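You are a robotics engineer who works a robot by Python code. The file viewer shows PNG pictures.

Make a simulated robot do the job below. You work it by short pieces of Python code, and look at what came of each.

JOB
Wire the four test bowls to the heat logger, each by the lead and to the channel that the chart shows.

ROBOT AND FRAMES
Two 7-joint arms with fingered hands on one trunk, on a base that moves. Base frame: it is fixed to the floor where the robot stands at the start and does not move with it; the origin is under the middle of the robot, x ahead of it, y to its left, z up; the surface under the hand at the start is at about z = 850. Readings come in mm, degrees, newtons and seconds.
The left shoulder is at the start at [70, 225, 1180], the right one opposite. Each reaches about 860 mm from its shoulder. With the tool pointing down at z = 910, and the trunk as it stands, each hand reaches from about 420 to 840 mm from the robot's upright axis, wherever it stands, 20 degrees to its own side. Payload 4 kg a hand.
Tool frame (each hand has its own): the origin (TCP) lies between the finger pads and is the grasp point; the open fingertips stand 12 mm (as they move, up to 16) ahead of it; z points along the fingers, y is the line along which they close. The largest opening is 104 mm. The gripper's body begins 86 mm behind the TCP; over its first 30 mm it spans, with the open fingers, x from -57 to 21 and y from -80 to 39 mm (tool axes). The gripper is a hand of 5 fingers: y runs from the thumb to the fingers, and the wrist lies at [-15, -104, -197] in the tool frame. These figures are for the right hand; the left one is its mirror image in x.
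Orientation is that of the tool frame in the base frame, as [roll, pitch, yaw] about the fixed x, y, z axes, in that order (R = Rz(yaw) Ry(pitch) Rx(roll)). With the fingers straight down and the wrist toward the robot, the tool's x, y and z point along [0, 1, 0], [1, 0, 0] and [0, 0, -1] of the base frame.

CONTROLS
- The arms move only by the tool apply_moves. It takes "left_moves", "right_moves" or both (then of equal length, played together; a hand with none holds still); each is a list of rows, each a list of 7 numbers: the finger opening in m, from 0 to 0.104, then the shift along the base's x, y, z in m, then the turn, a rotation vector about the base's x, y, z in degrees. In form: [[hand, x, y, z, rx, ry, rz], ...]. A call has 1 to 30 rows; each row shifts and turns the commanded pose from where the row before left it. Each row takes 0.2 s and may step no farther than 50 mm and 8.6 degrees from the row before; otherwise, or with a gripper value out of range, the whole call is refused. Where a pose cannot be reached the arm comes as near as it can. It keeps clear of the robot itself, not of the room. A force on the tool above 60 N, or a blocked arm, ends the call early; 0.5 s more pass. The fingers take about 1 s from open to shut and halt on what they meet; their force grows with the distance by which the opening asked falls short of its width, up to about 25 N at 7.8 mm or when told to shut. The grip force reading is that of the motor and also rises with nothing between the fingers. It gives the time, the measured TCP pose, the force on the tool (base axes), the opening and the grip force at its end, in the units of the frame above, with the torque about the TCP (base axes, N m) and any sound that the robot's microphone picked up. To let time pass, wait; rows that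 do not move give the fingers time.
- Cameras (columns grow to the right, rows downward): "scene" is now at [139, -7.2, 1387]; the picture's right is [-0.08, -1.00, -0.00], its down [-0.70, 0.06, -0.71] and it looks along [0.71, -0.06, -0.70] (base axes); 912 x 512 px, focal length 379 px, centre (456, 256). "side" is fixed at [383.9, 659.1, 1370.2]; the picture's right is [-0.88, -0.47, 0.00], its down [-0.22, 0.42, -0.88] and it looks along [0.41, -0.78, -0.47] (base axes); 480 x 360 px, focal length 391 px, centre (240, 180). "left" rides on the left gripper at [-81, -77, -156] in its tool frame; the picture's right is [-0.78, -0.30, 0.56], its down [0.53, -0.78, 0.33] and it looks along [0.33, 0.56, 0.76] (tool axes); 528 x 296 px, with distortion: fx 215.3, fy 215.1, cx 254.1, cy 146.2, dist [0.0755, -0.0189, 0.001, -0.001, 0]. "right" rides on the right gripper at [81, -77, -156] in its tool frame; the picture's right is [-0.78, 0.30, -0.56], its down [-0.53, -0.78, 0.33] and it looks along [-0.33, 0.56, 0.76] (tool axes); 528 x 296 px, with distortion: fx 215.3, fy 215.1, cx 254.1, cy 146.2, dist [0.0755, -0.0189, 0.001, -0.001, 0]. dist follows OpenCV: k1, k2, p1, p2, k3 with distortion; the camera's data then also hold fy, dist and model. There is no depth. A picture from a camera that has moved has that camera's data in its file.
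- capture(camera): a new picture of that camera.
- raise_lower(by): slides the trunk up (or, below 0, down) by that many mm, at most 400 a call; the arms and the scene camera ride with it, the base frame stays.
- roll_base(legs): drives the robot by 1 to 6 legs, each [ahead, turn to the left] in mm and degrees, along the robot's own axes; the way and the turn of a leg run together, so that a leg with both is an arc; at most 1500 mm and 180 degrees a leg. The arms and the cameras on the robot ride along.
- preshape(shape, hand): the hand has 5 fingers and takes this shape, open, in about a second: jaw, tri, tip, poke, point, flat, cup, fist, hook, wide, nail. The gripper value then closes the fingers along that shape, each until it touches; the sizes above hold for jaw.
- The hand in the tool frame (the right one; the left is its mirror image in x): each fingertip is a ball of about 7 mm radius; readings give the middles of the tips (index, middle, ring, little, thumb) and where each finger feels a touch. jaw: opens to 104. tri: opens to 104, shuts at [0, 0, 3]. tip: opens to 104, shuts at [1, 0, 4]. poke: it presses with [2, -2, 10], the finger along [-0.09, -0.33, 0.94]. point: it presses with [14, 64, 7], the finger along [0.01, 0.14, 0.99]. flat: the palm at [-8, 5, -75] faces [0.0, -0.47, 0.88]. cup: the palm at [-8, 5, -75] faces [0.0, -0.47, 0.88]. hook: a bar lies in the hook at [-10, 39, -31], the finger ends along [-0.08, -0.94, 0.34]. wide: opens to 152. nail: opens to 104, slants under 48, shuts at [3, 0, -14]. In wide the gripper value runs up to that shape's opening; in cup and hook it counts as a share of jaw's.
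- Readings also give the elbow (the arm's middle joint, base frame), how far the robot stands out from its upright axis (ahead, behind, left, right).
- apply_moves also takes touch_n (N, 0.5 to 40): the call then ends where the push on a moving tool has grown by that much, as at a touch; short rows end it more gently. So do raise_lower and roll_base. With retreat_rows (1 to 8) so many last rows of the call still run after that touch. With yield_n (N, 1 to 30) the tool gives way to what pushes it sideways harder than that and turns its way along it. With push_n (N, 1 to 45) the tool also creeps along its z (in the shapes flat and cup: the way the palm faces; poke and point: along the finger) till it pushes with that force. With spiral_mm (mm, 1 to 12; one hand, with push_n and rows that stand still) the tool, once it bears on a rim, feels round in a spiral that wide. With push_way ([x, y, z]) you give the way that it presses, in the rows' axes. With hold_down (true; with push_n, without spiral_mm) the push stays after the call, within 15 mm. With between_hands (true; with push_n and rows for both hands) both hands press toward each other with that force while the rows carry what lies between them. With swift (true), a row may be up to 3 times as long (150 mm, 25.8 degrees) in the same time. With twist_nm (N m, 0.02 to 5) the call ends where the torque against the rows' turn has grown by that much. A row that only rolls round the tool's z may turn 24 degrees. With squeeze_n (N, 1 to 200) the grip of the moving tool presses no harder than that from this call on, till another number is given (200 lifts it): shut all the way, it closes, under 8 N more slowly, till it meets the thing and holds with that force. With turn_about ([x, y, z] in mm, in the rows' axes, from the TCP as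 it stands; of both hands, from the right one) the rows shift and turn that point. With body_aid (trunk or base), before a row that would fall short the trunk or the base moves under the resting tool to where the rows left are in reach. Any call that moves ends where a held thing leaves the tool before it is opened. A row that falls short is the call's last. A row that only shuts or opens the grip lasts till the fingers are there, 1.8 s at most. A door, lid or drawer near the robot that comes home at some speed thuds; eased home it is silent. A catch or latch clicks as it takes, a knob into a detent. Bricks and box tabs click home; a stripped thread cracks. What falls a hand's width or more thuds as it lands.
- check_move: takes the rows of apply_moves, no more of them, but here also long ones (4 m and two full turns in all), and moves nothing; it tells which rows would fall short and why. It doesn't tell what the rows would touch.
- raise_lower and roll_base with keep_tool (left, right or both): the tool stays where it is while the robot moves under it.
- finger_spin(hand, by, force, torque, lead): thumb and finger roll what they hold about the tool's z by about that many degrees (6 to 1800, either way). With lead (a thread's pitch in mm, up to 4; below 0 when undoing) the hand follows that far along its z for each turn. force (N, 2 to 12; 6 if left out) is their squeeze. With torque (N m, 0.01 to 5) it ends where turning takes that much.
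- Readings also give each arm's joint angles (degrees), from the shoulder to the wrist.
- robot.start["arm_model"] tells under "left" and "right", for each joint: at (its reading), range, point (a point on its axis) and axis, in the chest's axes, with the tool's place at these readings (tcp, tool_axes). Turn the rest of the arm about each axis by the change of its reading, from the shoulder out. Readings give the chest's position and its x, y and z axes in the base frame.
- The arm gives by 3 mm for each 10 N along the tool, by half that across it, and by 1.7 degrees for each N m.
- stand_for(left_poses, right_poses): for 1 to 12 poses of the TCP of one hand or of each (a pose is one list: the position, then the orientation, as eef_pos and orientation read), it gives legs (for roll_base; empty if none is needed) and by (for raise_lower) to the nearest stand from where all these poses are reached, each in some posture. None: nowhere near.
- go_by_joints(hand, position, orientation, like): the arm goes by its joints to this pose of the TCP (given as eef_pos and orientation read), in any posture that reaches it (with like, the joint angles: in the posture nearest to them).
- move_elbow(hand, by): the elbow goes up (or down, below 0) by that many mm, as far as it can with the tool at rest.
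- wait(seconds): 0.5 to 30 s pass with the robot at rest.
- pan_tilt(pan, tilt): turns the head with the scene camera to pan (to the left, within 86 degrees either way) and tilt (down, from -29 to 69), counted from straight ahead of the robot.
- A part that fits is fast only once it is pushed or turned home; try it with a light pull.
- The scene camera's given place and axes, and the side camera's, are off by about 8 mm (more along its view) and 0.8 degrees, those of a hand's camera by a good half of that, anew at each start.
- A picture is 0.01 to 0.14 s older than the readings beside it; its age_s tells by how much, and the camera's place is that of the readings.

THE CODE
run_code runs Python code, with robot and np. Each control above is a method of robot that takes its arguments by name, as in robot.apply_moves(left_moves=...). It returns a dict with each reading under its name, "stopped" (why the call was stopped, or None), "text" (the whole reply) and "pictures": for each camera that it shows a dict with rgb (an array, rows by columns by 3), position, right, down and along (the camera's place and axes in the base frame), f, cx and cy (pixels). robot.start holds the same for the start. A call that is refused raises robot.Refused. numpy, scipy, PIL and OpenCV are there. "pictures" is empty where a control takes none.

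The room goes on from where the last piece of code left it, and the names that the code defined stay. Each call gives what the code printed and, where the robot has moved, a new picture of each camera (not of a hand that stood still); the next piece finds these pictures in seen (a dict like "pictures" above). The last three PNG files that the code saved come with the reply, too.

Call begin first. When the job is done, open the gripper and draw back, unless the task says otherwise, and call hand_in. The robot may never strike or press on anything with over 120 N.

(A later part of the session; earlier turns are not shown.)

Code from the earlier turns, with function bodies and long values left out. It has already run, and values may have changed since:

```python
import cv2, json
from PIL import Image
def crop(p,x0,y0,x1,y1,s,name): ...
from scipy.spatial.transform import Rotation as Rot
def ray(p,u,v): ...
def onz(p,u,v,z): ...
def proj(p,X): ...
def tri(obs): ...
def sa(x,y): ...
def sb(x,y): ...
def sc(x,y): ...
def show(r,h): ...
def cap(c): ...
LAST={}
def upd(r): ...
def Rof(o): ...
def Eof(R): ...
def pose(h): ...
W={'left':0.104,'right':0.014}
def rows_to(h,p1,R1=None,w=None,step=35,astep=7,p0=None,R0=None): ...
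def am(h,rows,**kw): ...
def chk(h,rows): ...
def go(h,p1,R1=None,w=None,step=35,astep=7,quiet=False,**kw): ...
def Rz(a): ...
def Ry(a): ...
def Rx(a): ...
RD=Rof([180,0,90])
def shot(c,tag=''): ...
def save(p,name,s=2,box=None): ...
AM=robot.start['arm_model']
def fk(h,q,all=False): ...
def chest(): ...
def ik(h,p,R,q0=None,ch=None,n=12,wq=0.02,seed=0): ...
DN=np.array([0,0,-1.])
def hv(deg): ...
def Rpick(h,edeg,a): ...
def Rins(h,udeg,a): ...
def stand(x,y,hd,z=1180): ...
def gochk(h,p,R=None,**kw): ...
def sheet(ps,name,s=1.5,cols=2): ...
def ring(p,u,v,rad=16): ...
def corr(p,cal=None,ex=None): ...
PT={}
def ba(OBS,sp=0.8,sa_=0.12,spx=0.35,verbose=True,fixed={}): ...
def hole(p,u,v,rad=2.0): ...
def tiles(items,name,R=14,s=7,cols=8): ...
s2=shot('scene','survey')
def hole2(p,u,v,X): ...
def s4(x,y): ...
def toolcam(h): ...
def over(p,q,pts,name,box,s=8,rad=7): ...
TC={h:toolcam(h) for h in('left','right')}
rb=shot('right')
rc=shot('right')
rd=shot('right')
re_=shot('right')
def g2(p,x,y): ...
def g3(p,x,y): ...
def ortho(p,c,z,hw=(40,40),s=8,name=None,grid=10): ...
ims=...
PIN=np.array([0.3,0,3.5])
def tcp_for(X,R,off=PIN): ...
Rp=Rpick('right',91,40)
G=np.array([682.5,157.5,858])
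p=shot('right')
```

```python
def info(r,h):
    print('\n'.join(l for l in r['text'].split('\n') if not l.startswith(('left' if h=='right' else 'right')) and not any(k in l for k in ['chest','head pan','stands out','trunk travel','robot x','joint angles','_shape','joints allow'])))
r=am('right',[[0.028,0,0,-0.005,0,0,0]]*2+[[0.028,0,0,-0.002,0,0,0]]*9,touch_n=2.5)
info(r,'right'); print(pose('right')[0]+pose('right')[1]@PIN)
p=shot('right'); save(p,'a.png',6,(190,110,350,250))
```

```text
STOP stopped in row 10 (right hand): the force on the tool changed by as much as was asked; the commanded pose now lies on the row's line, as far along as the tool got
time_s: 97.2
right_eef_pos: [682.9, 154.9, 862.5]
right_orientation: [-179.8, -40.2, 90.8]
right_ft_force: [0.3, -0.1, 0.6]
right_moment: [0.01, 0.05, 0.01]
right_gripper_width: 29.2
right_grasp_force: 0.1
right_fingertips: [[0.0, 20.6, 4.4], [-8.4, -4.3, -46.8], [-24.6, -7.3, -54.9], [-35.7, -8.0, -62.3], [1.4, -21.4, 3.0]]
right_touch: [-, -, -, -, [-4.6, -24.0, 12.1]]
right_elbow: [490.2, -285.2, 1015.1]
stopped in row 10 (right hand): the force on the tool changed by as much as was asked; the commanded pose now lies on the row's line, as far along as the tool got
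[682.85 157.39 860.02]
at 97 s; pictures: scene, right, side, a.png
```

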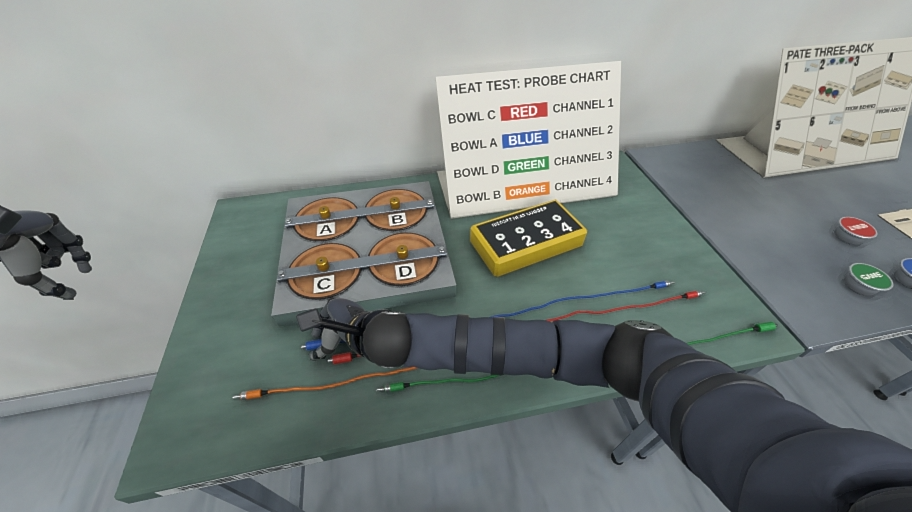

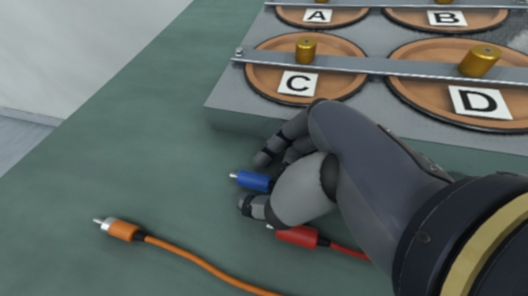

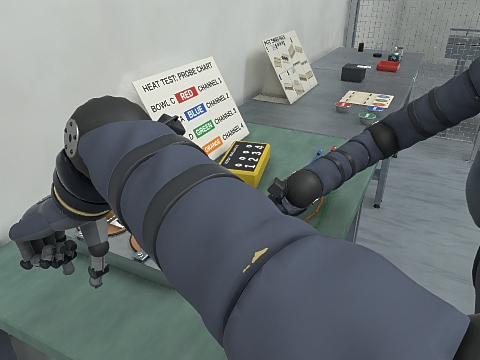

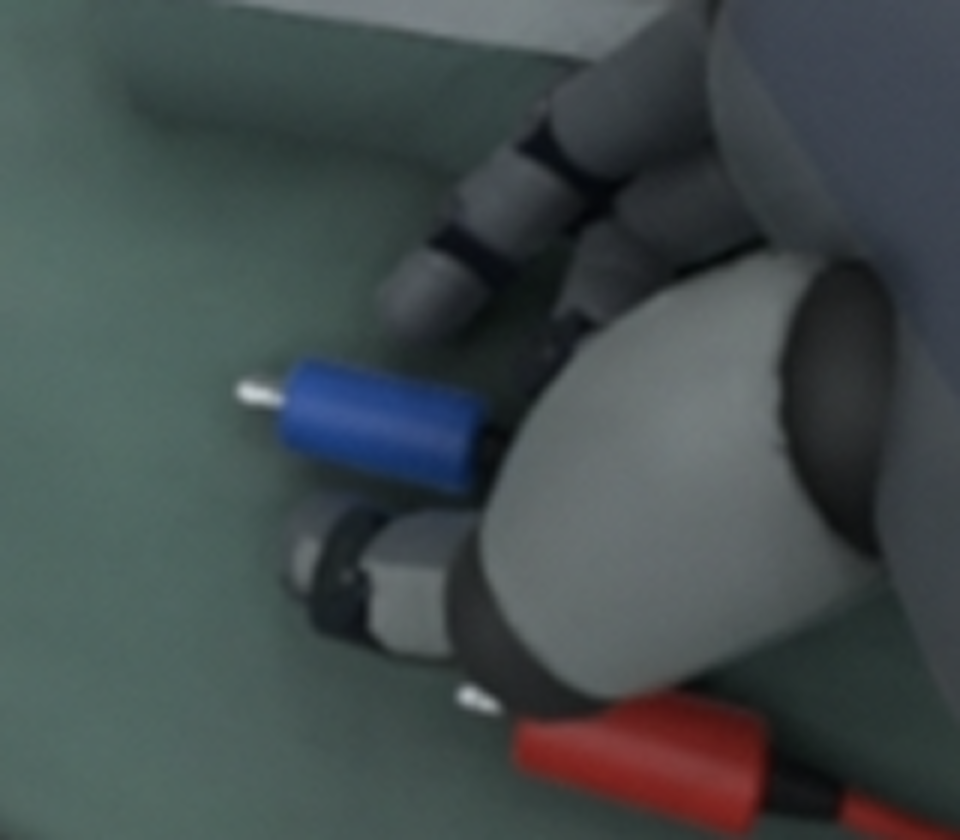

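```python
r=am('right',[[0.020,0,0,0,0,0,0],[0.016,0,0,0,0,0,0],[0.0,0,0,0,0,0,0],[0.0,0,0,0,0,0,0]],squeeze_n=12)
info(r,'right')
p=shot('right'); save(p,'a.png',6,(190,110,350,250))
```

```text
time_s: 98.7
right_eef_pos: [683.0, 155.0, 862.5]
right_orientation: [-179.8, -40.2, 90.8]
right_ft_force: [-0.6, 0.1, 0.7]
right_mean force: [-0.06, 0.14, 0.96]
right_moment: [0.03, 0.02, 0.02]
right_gripper_width: 14.2
right_grasp_force: 7.4
right_fingertips: [[0.2, 12.9, 2.9], [-8.4, -4.2, -56.0], [-24.2, -7.0, -64.0], [-35.6, -7.1, -69.1], [0.3, -12.2, 2.7]]
right_touch: [[-0.1, 7.3, 4.2], -, -, -, [-0.6, -6.6, 4.1]]
right_elbow: [490.2, -285.2, 1015.1]
at 99 s; pictures: scene, right, side, a.png
```

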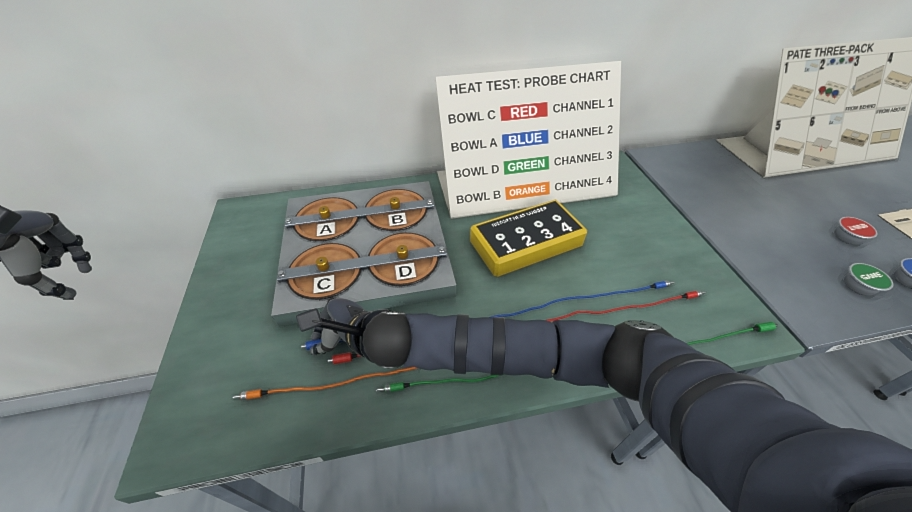

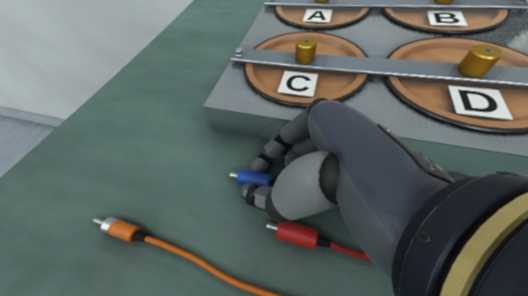

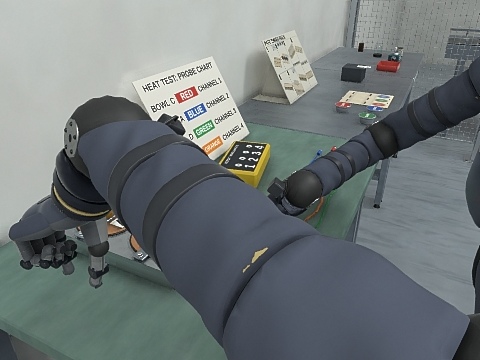

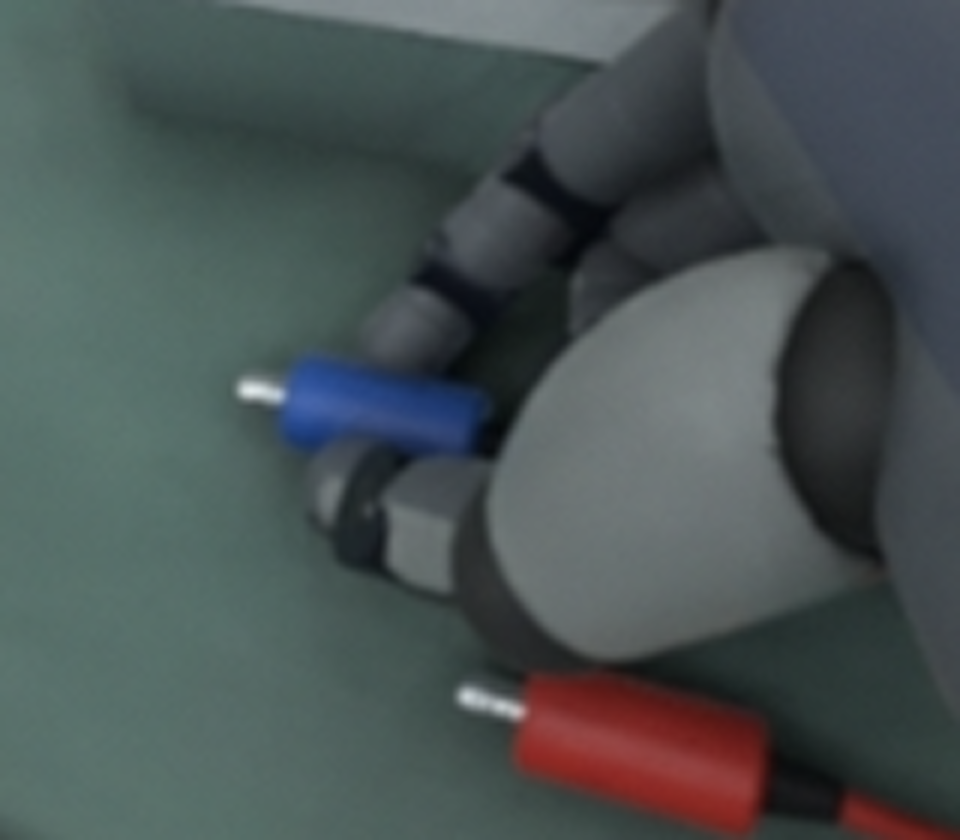

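```python
r=am('right',[[0.0,0,0,0,0,0,0]]*3,squeeze_n=20); info(r,'right')
r=am('right',[[0.0,0,0,0.006,0,0,0]]*3+[[0.0,0,0,0.012,0,0,0]]*4); info(r,'right')
p=shot('right'); save(p,'a.png',6,(190,110,350,250))
```

```text
time_s: 99.8
right_eef_pos: [683.1, 154.9, 862.3]
right_orientation: [-179.8, -40.2, 90.7]
right_ft_force: [0.3, 0.2, 1.2]
right_mean force: [-0.1, -0.09, 1.01]
right_moment: [0.01, 0.01, 0.0]
right_gripper_width: 12.0
right_grasp_force: 16.6
right_fingertips: [[3.8, 12.8, 4.5], [-7.7, -2.8, -58.3], [-24.2, -4.0, -66.1], [-36.8, -5.5, -70.0], [0.0, -10.4, 2.1]]
right_touch: [[3.4, 7.8, 4.1], -, -, -, [0.2, -5.7, 3.9]]
right_elbow: [490.2, -285.2, 1015.1]
time_s: 101.7
right_eef_pos: [684.1, 154.0, 928.8]
right_orientation: [-179.8, -40.2, 90.8]
right_ft_force: [0.6, 0.6, 0.2]
right_moment: [0.01, 0.02, -0.06]
right_gripper_width: 9.7
right_grasp_force: 20.2
right_fingertips: [[0.3, 11.5, 4.0], [-7.7, -2.8, -58.3], [-24.2, -4.0, -66.1], [-36.8, -5.5, -70.0], [0.3, -10.2, 2.2]]
right_touch: [[-0.6, 9.1, 3.6], -, -, -, [-0.2, -5.0, 4.3]]
right_elbow: [506.7, -286.2, 1041.6]
at 102 s; pictures: scene, right, side, a.png
```

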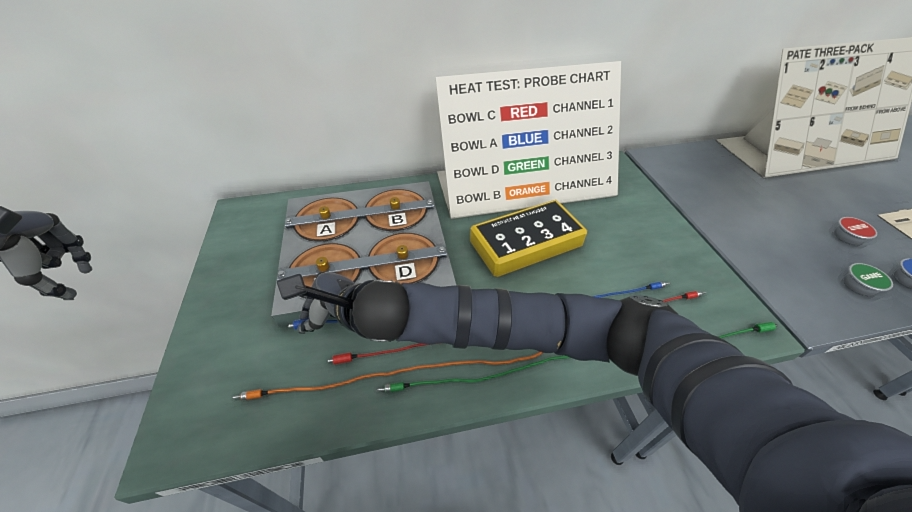

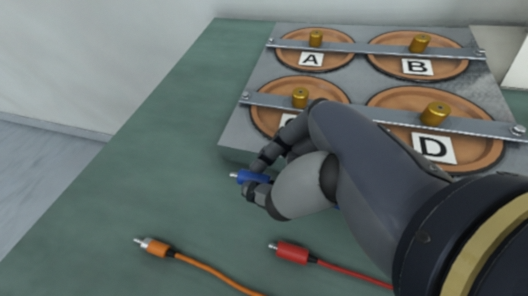

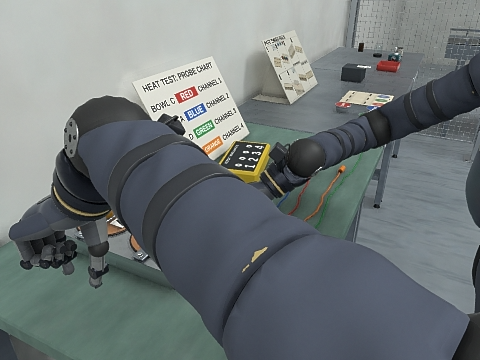

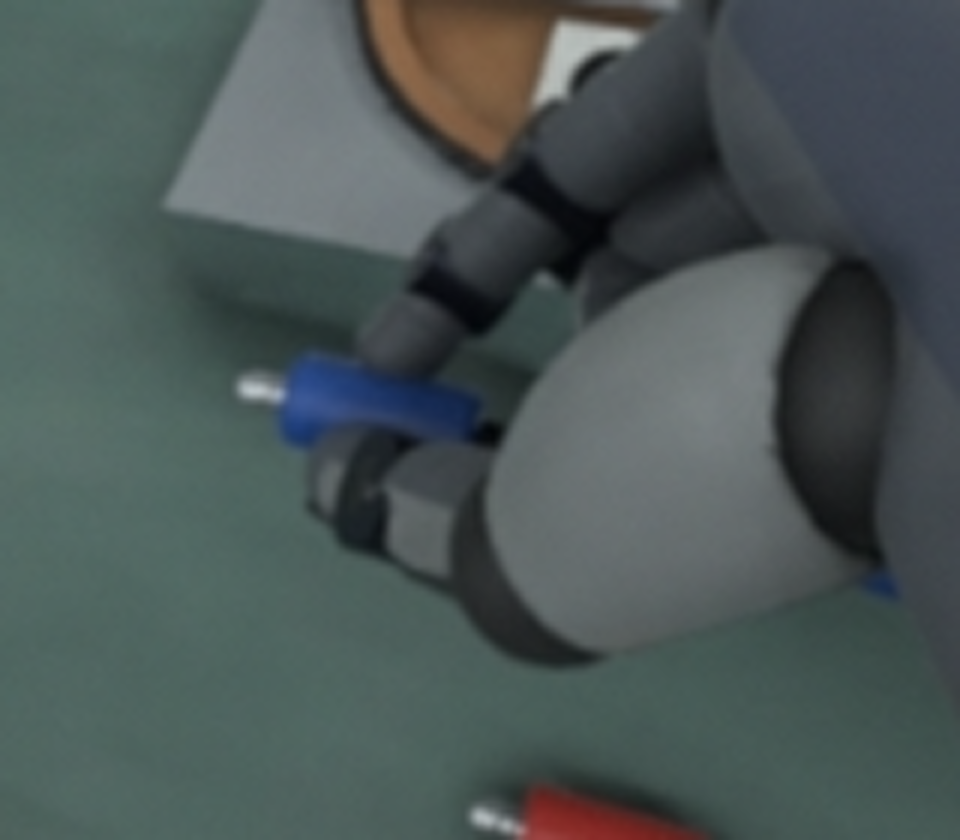

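```python
go('right',[690,110,980],Rp,step=20)
Ri=Rins('right',-50,40)
gochk('right',[720,-120,1020],Ri,step=20,astep=5)
info(LAST,'right')
p=shot('right'); save(p,'a.png',6,(190,110,350,250))
s=shot('scene'); u,v=proj(corr(s),pose('right')[0])[0]; save(s,'b.png',5,(u-110,v-90,u+110,v+90))
```

```text
right at [690.1 110.9 978.8] err 1.5 mm 0.3 deg F [0.7, -0.1, -0.2] w 9.8 J [56.6, 21.4, -74.2, 108.5, 26.8, -60.7, 98.9]
right at [ 718.6 -119.6 1020.8] err 1.7 mm 0.3 deg F [0.2, -0.7, 0.4] w 9.8 J [88.5, 31.3, -104.7, 123.0, 22.1, -91.1, 41.4]
time_s: 108.0
right_eef_pos: [718.6, -119.6, 1020.8]
right_orientation: [-180.0, 50.3, 129.9]
right_ft_force: [0.2, -0.7, 0.4]
right_moment: [0.0, -0.01, -0.01]
right_gripper_width: 9.8
right_grasp_force: 19.8
right_fingertips: [[1.0, 12.3, 3.4], [-7.7, -2.8, -58.3], [-24.2, -4.0, -66.1], [-36.8, -5.5, -70.0], [-0.1, -10.5, 1.9]]
right_touch: [[0.5, 8.9, 4.3], -, -, -, [0.1, -5.9, 3.0]]
right_elbow: [544.8, -379.6, 1227.2]
at 109 s; pictures: scene, right, side, a.png, b.png
```

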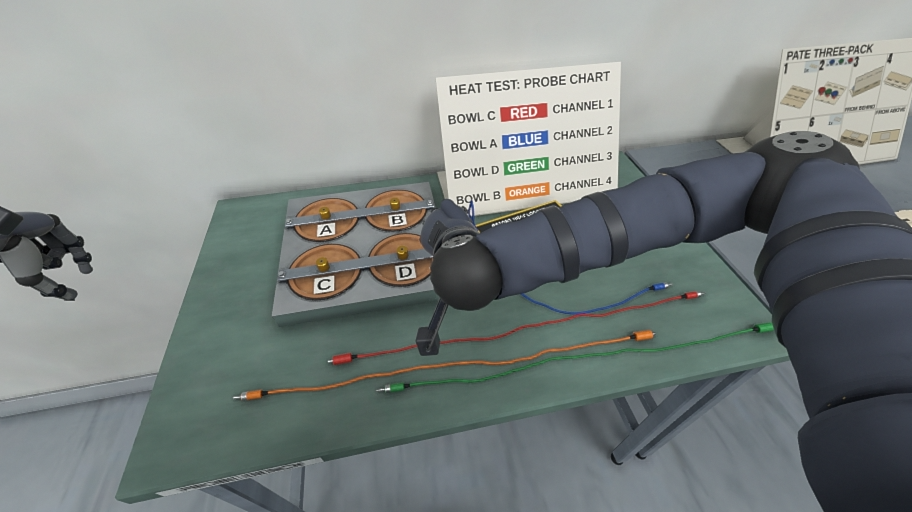

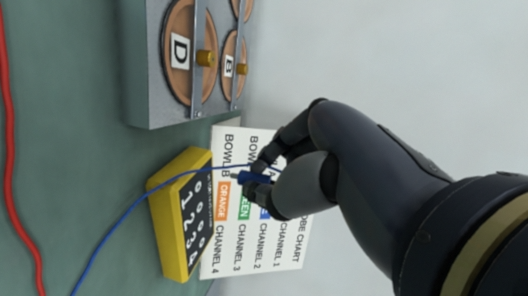

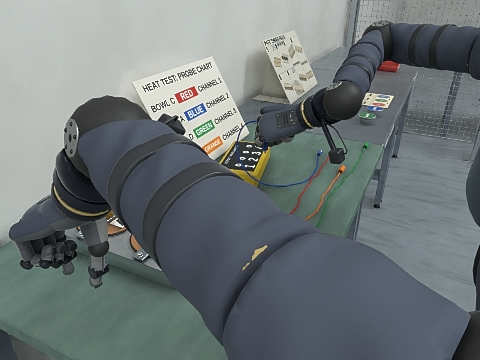

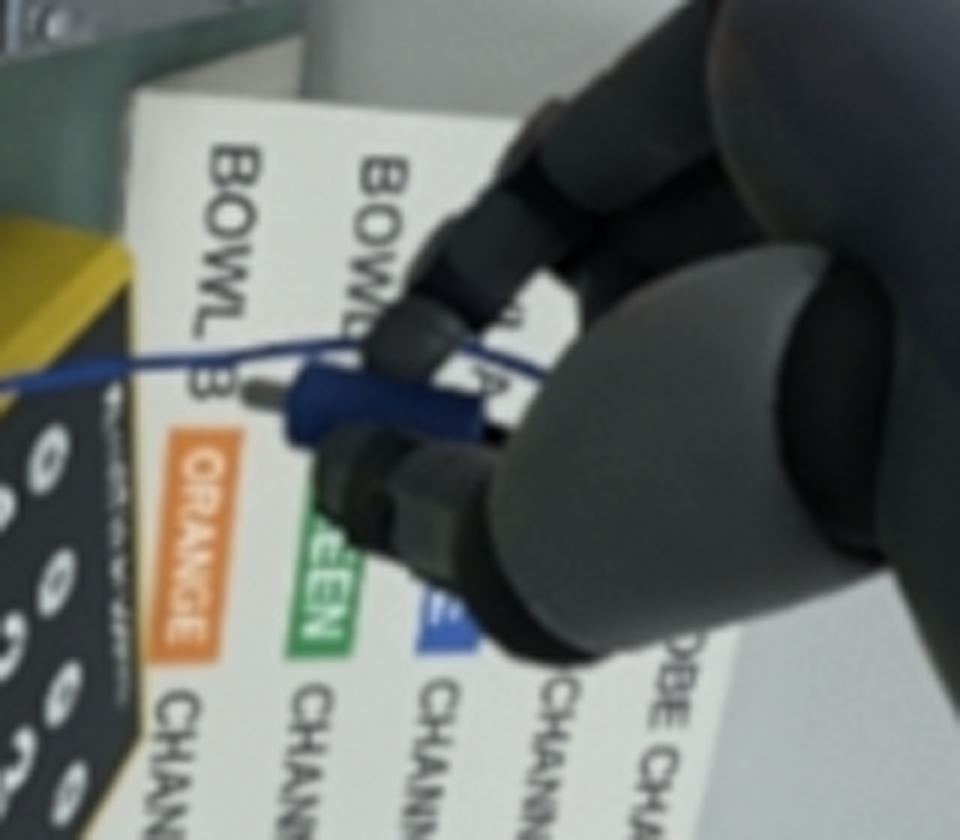

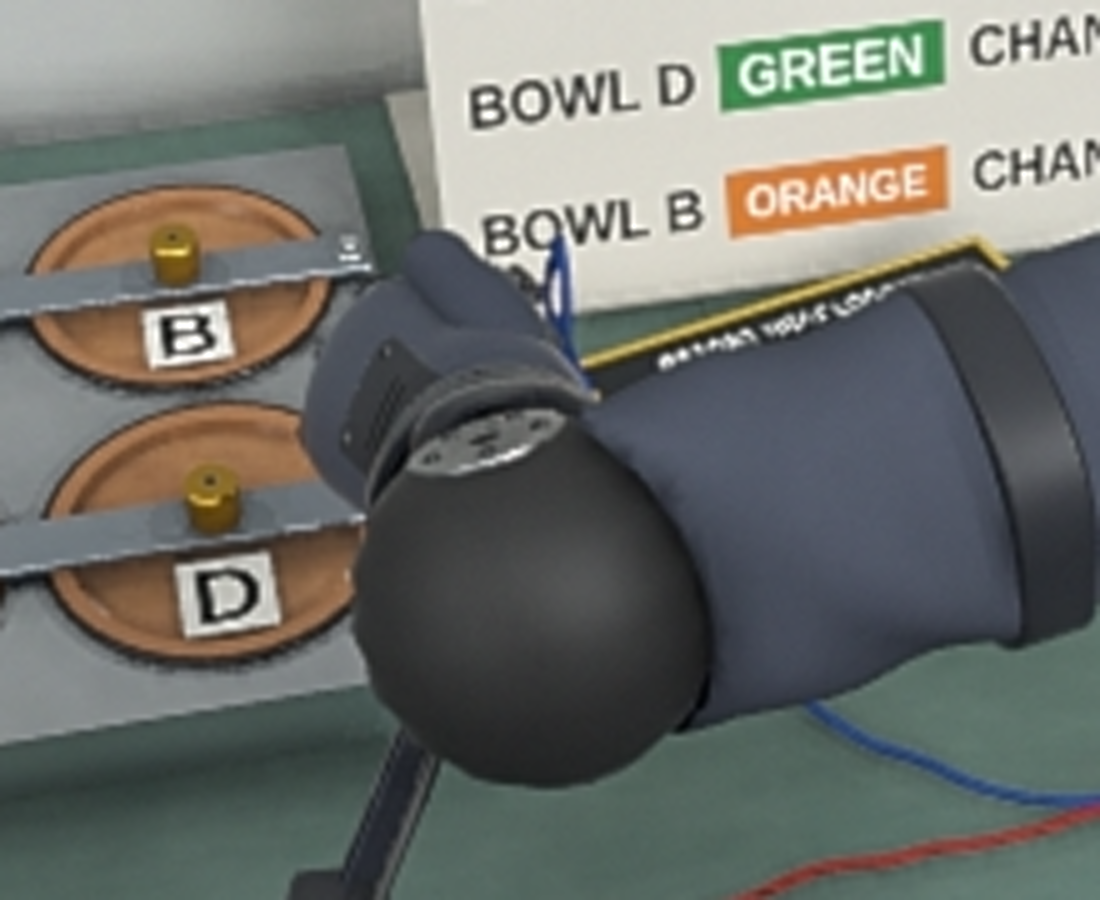

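```python
HS=np.array([[0,0,0,14],[0,30,-30,16],[0,-28,-30,16],[-25,20,-48,26],[-15,22,-88,38],[-12,-35,-80,36],[-15,-50,-130,42],[-15,-78,-165,45],[-15,-104,-197,52],[86,-85,-168,30],[45,-92,-180,18]],float)
def spheres(h,p,R,q=None,ch=None):
    L=HS.copy()
    if h=='left': L[:,0]*=-1
    out=np.c_[L[:,:3]@R.T+p,L[:,3]]
    if q is not None:
        c,C=ch if ch is not None else chest(); pts=fk(h,q,True)[2]@C.T+c
        sh,el,wr=pts[1],pts[3],pts[5]
        out=np.vstack([out]+[np.r_[wr+(el-wr)*t,55] for t in(.2,.4,.6,.8,1)]+[np.r_[el+(sh-el)*t,68] for t in(.25,.5,.75)])
    return out
def boxd(P_,lo,hi):
    d=np.maximum(np.maximum(np.array(lo)-P_,P_-np.array(hi)),0); return np.linalg.norm(d,axis=1)
EXTRA=[]
def envd(Sp,skip=0):
    Sp=Sp[skip:]; P_=Sp[:,:3]
    d={'table':boxd(P_,[485,-2000,0],[1200,430,850]),'tray':boxd(P_,[738,-100,0],[1080,235,895]),'logger':boxd(P_,[785,-400,0],[935,-160,899]),'wall':1135-P_[:,0]}
    n=np.array([-245,0,170.]);n/=np.linalg.norm(n); t=np.array([170,0,245.])/np.hypot(170,245); Q=P_-[960,0,850]
    d['chart']=boxd(np.c_[Q@t,P_[:,1],Q@n],[-100,-540,-200],[305,-112,0])
    for nm,lo,hi in EXTRA: d[nm]=boxd(P_,lo,hi)
    k=min(d,key=lambda k:(d[k]-Sp[:,3]).min()); return round((d[k]-Sp[:,3]).min()),k
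def pair(A,B): return round((np.linalg.norm(A[:,None,:3]-B[None,:,:3],axis=2)-A[:,None,3]-B[None,:,3]).min())
def viewpose(h,cpos,T,px,roll):
    q=TC[h]; o,d=ray(q,*px); w=np.array(T,float)-cpos; w/=np.linalg.norm(w)
    def fr(a,ref):
        b=ref-a*(ref@a); b/=np.linalg.norm(b); return np.c_[a,b,np.cross(a,b)]
    s=1 if h=='left' else -1
    R=Rot.from_rotvec(w*np.radians(roll)).as_matrix()@fr(w,DN)@fr(d,s*q['right']).T
    return cpos-R@o,R
def findview(h,T,other,azs,els=(20,30),ds=(190,230),top=6,qs=None):
    out=[]; pxs=[(400,150),(450,150),(400,60),(400,240),(330,50)]
    if h=='right': pxs=[(508-a,b) for a,b in pxs]
    for az in azs:
      for el in els:
        for d in ds:
          cpos=np.array(T)+d*(hv(az)*np.cos(np.radians(el))-DN*np.sin(np.radians(el)))
          for px in pxs:
            for roll in range(-90,91,30):
                p,R=viewpose(h,cpos,T,px,roll); Sp=spheres(h,p,R)
                e=envd(Sp)[0]; pr=pair(Sp,other)
                c,C=chest(); sh=c+C@np.array(AM[h]['point'][1]); dw=np.linalg.norm(Sp[8,:3]-sh)
                if e>20 and pr>20 and dw<625: out.append((min(e,pr,60)-d*0.1,az,el,d,px,roll,p,R))
    out.sort(key=lambda x:-x[0]); res=[]
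    for o in out[:40]:
        s=ik(h,o[6],o[7],np.array(LAST[h+'_joint angles']) if qs is None else qs)[0]
        if s[0]<1 and s[1]>8:
            Sp=spheres(h,o[6],o[7],s[2]); e=envd(Sp); pr=pair(Sp,other)
            if e[0]>15 and pr>15:
                res.append((o[6],o[7],s[2])); print(len(res)-1,o[1:6],o[6].round(),Eof(o[7]).round(),s[1],s[2],e,pr)
                if len(res)>=top: break
    print(len(out),'candidates'); return res
Ri=Rins('right',-40,40); Pt=PT['ch2']+[0,0,35]
q=ik('right',Pt,Ri,np.array(LAST['right_joint angles']))[0]; print(q)
oth=spheres('right',Pt,Ri,q[2]); print(envd(oth,1))
V=findview('left',PT['ch2']+[0,0,10],oth,[85,100,115])
```

```text
(np.float64(0.0), 48, array([ 58.,  48., -75.,  96.,  15., -46.,   4.]), array([ 454., -455., 1118.]))
(38, 'logger')
0 (115, 30, 230, (450, 150), -60) [ 937. -145.  983.] [133.  -4.  39.] 21 [ 69.  -2. -86.  34.  17.  15.  51.] (71, 'logger') 70
1 (115, 20, 230, (400, 60), -30) [ 934. -126.  963.] [139. -23.  36.] 25 [ 69.   2. -86.  42.   5.   8.  43.] (55, 'tray') 53
2 (115, 30, 230, (400, 60), -30) [ 939. -135.  977.] [149. -25.  32.] 19 [  82.   -4. -113.   39.    8.    6.   66.] (68, 'logger') 51
3 (115, 20, 230, (450, 150), -30) [ 911. -166. 1024.] [118. -29.  31.] 21 [ 68.  -2. -86.  33.  23.  35.  19.] (60, 'tray') 39
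4 (115, 30, 230, (400, 60), 0) [ 926. -175. 1029.] [150. -51.  16.] 20 [  82.   -3. -103.   44.    4.    8.   34.] (102, 'tray') 32
5 (115, 20, 230, (400, 60), 0) [ 918. -157. 1020.] [134. -51.  29.] 26 [ 69.   3. -83.  51.   9.   9.   9.] (63, 'tray') 28
9 candidates
at 109 s; pictures: none, as the robot has not moved
```

```python
TIP=np.array([16.3,1,20])
def tipw(h,T=None):
    p,R=pose(h); return p+R@(TIP if T is None else T)
go('right',tcp_for(PT['ch2']+[0,0,100],Ri,TIP),Ri,step=20,astep=5)
go('right',tcp_for(PT['ch2']+[0,0,45],Ri,TIP),Ri,step=12)
def cur(h): return spheres(h,*pose(h),LAST[h+'_joint angles'])
def pathclear(h,p1,R1,n=10,skip=0):
    p0,R0=pose(h); o=cur('left' if h=='right' else 'right'); rv=Rot.from_matrix(R1@R0.T).as_rotvec(); q=np.array(LAST[h+'_joint angles']); out=[]
    for t in np.linspace(0,1,n+1)[1:]:
        p=p0+(np.array(p1)-p0)*t; R=Rot.from_rotvec(rv*t).as_matrix()@R0; q=ik(h,p,R,q)[0][2]; Sp=spheres(h,p,R,q); out.append((envd(Sp,skip),pair(Sp,o)))
    return min(o[0] for o in out),min(o[1] for o in out)
pv,Rv,_=V[0]
print(pathclear('left',pv+[-30,120,60],Rv))
print(chk('left',rows_to('left',pv+[-30,120,60],Rv))['text'])
```

```text
right at [ 850.  -253.8 1024.4] err 0.7 mm 0.1 deg F [-0.4, 0.3, -0.6] w 10.3 J [92.6, 50.6, -107.5, 103.0, 26.4, -46.2, 18.5]
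right at [ 851.1 -251.8  969. ] err 2.4 mm 0.1 deg F [-0.1, -0.2, -0.5] w 10.4 J [85.2, 48.7, -107.4, 99.6, 17.0, -44.3, 24.6]
((132, 'tray'), 141)
every row is in reach
left fingertips at the last pose, as now bent (base frame): [[917.0, -39.0, 1057.0], [888.0, 9.0, 1074.0], [894.0, 26.0, 1078.0], [901.0, 36.0, 1083.0], [899.0, -13.0, 1025.0]]
at 117 s; pictures: scene, right, side
```

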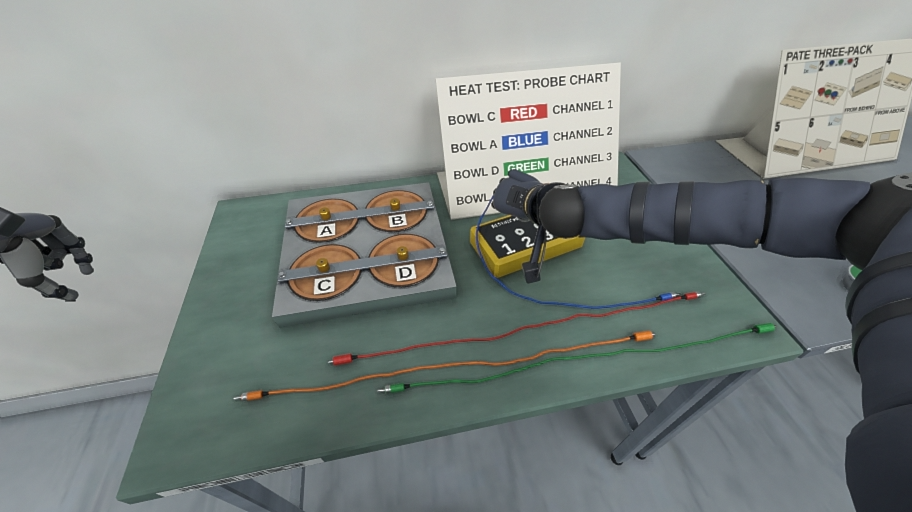

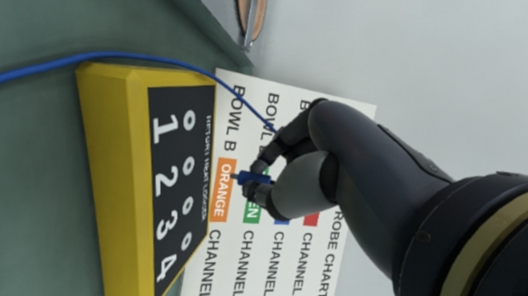

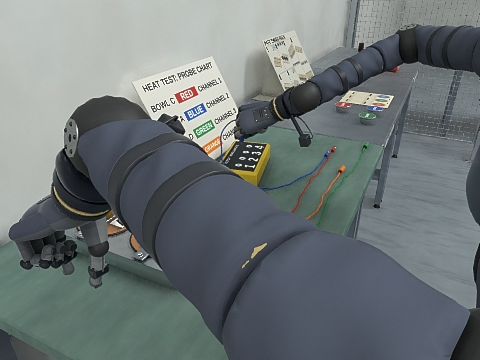

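```python
go('left',[800,250,1100],RD)
go('left',pv+[-30,120,60],Rv)
print(pathclear('left',pv+[0,30,0],Rv,4))
go('left',pv+[0,30,0],Rv,step=20)
upd(robot.wait(seconds=0.5))
pl=shot('left'); save(pl,'a.png',3)
```

```text
left at [ 800.7  249.3 1101.7] err 2.0 mm 0.2 deg F [0.2, 0.1, 0.4] w 31.3 J [86.1, 51.0, -74.3, 98.0, 62.6, -76.9, 46.7]
left at [ 905.5  -24.4 1040.2] err 3.2 mm 0.5 deg F [-0.3, -1.2, 1.0] w 31.3 J [80.0, 24.8, -99.1, 68.6, 55.9, 11.0, 24.7]
((72, 'tray'), 83)
left at [ 936.6 -115.5  983.4] err 0.6 mm 0.4 deg F [-0.3, -0.2, 0.0] w 31.3 J [75.3, 3.2, -103.7, 40.6, 53.0, 18.0, 31.1]
at 123 s; pictures: scene, left, side, a.png
```

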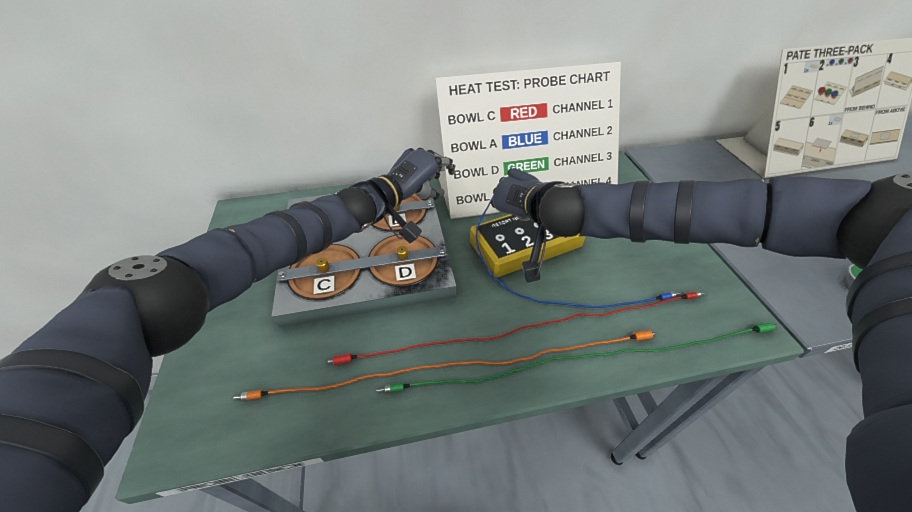

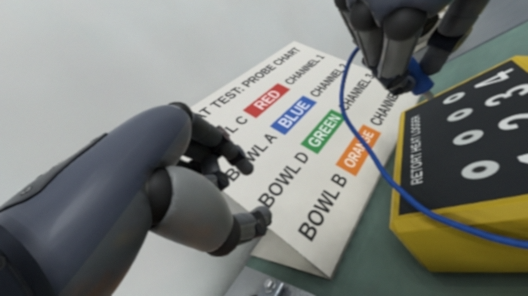

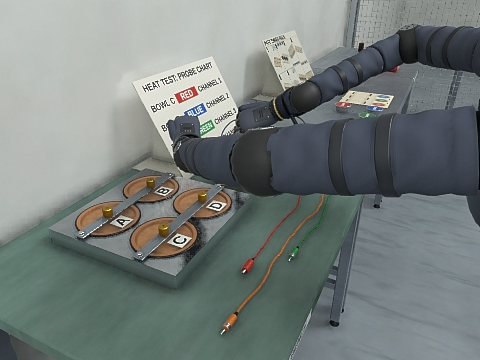

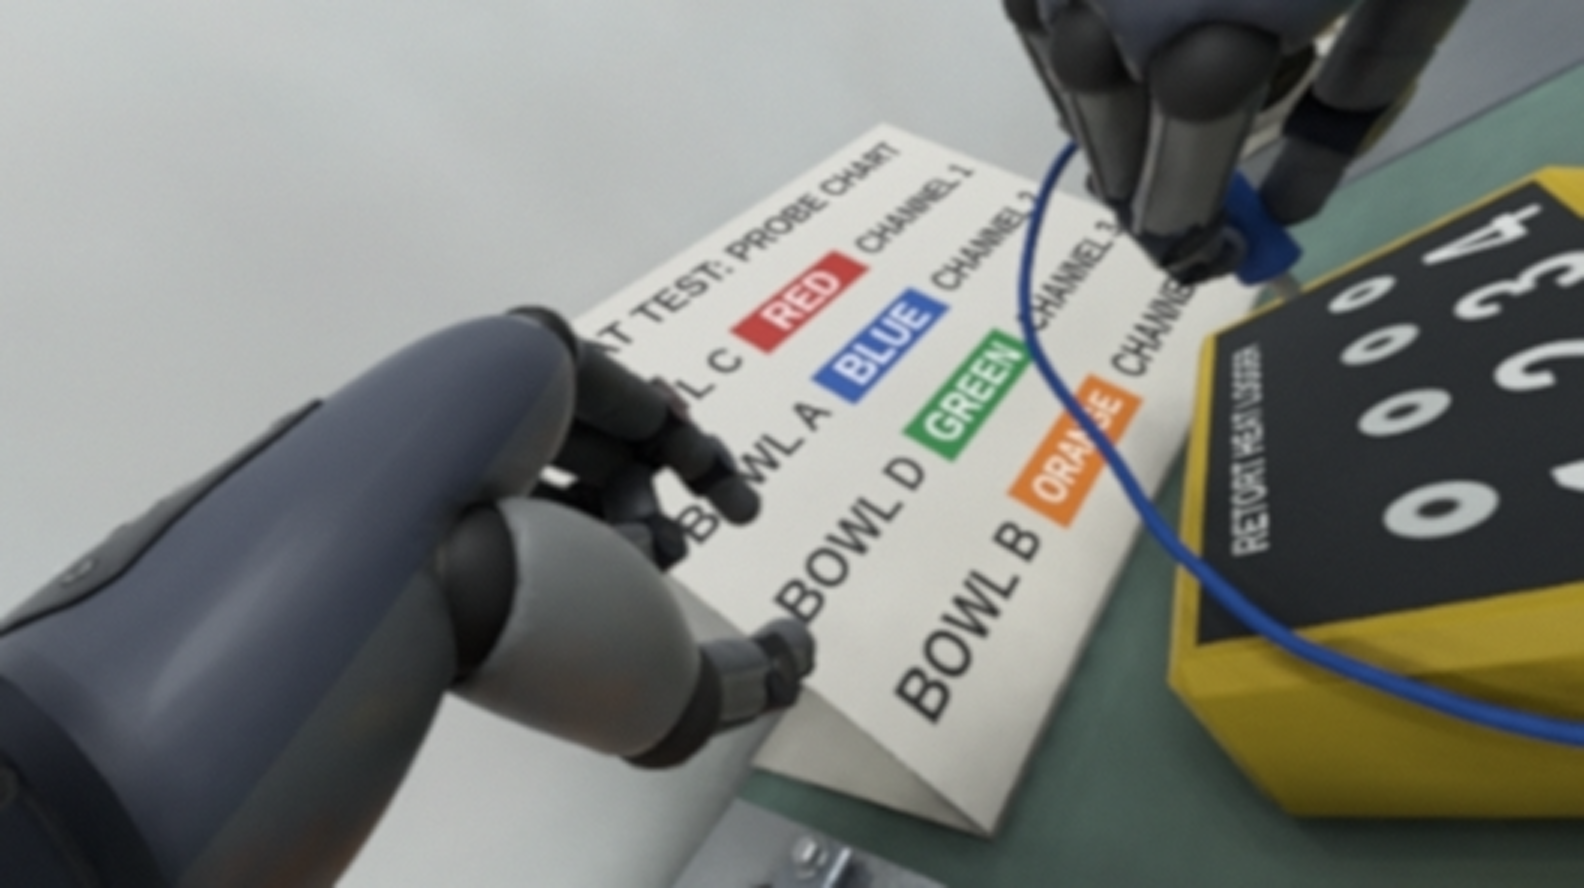

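```python
def vplane(p,T,w=25,lo=-10,hi=55,s=12,shift=(0,0)):
    q=corr(p); v=np.array(T)-q['position']; v[2]=0; v/=np.linalg.norm(v); rt=np.cross(v,-DN)
    a=(np.arange(int(2*w*s))+.5)/s-w; b=hi-(np.arange(int((hi-lo)*s))+.5)/s
    B,A=np.meshgrid(b,a,indexing='ij'); X=np.array(T)+A.reshape(-1,1)*rt-B.reshape(-1,1)*DN
    uv=(proj(q,X)+shift).astype(np.float32)
    im=cv2.remap(p['rgb'],uv[:,0].reshape(A.shape),uv[:,1].reshape(A.shape),cv2.INTER_CUBIC)
    im=(255*(im/255.)**0.7).astype(np.uint8)
    for bb in range(lo+(-lo)%5,hi,5):
        for aa in range(-20,21,5):
            cv2.drawMarker(im,(int((aa+w)*s),int((hi-bb)*s)),(255,0,255) if aa==0 or bb==0 else (255,255,0),cv2.MARKER_CROSS,9 if aa==0 else 4,1)
        cv2.putText(im,str(bb),(2,int((hi-bb)*s)+4),0,.45,(255,255,255),1)
    cv2.putText(im,p['cam']+' right=(%.2f,%.2f)'%tuple(rt[:2]),(40,16),0,.55,(255,255,255),1)
    return im,rt
def look2(n,cams=('right','left'),name='a.png',fit=True,**kw):
    upd(robot.wait(seconds=0.5)); ims=[];out={}
    for c in cams:
        p=shot(c,n); uv=proj(corr(p),PT[n])[0]; sh=np.zeros(2)
        if fit:
            try:
                m=np.array(ring(p,*uv,rad=24)[:2]) if n.startswith('ch') else np.array(hole2(p,*uv,PT[n]))
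                if np.linalg.norm(m-uv)<5: sh=m-uv
            except Exception as e: print('nofit',c)
        im,rt=vplane(p,PT[n],shift=sh,**kw); ims.append(im); out[c]=(p,rt); print(c,'shift px',sh,'right',rt)
    Image.fromarray(np.hstack(ims)).save(name); return out
go('right',tcp_for(PT['ch2']+[0,0,10],Ri,TIP),Ri,step=8)
L=look2('ch2'); print(tipw('right')-PT['ch2'])
```

```text
right at [ 849.3 -255.   931.1] err 3.0 mm 0.2 deg F [0.3, 0.1, -1.2] w 10.2 J [80.2, 47.6, -107.5, 96.4, 10.5, -42.4, 28.9]
right shift px [1.01 1.01] right [-0.23 -0.97 -0.  ]
left shift px [ 2.23 -1.84] right [-0.93 -0.37 -0.  ]
[-0.22 -1.1   7.43]
at 125 s; pictures: scene, right, side, a.png
```

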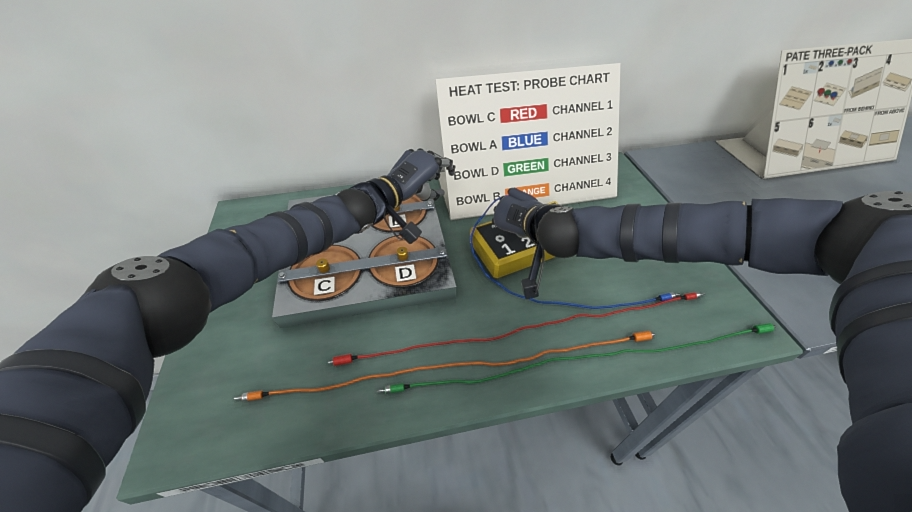

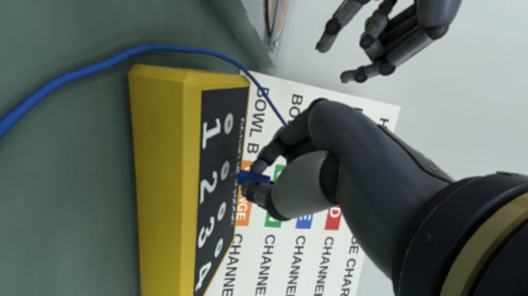

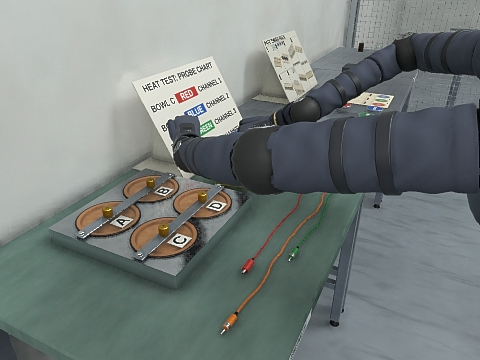

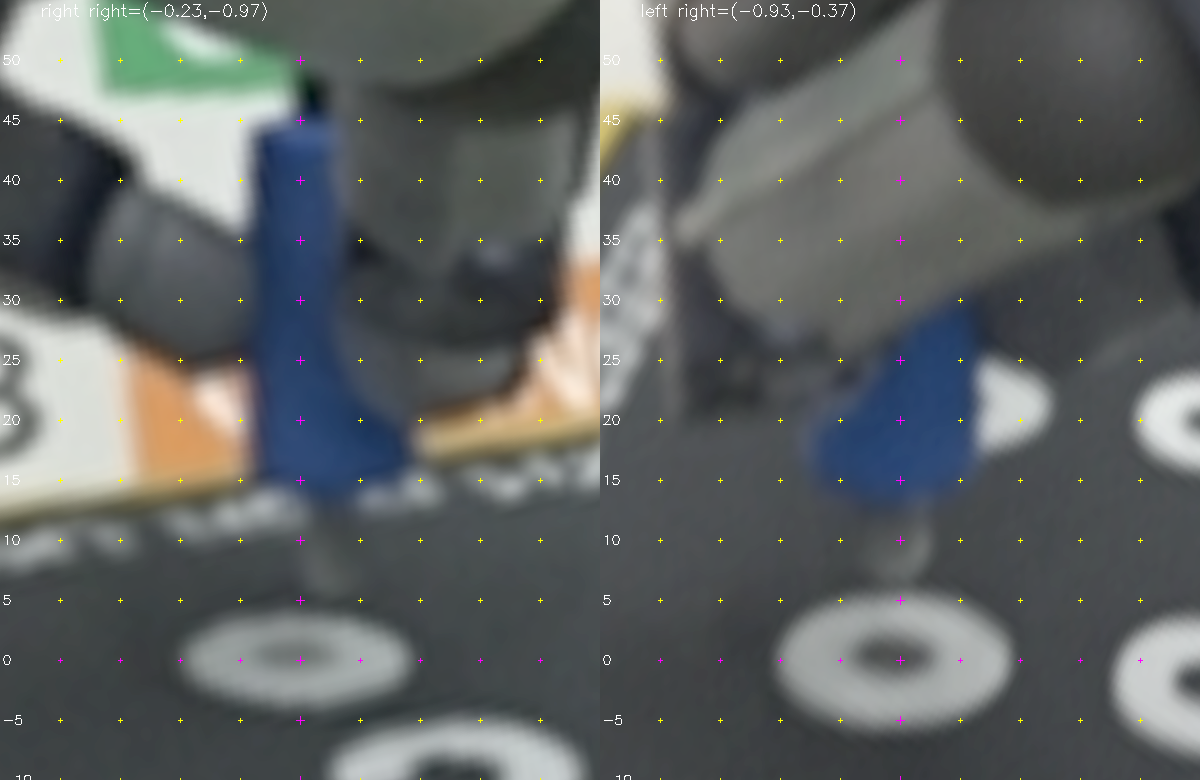

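```python
def fix(h,L,offs,dz=0,tilt=None,T=None):
    A=np.array([L[c][1][:2] for c in offs]); d=np.linalg.lstsq(A,np.array(list(offs.values()),float),rcond=None)[0]
    row=[W[h],-d[0]/1000,-d[1]/1000,dz/1000,0,0,0]; kw={}
    if tilt is not None:  # lean of the plug's top toward each view's right, degrees
        t=np.linalg.lstsq(A,np.array([tilt[c] for c in offs],float),rcond=None)[0]
        rv=np.cross(np.r_[t,0],-DN); row[4:]=map(float,rv); kw['turn_about']=list(map(float,pose(h)[1]@(TIP if T is None else T)))
    print('shift',-d,'turn',row[4:]); n=int(max(1,np.ceil(np.linalg.norm(row[4:])/3)))
    return am(h,[[row[0]]+[float(x)/n for x in row[1:]]]*n,**kw)
fix('right',L,{'right':3.0,'left':0.1},dz=-2.5)
L=look2('ch2'); print(tipw('right')-PT['ch2'])
```

```text
shift [-1.24  3.37] turn [0, 0, 0]
right shift px [1.15 1.07] right [-0.24 -0.97 -0.  ]
left shift px [ 2.24 -1.68] right [-0.93 -0.37 -0.  ]
[-1.92  0.7   5.93]
at 126 s; pictures: scene, right, side, a.png
```

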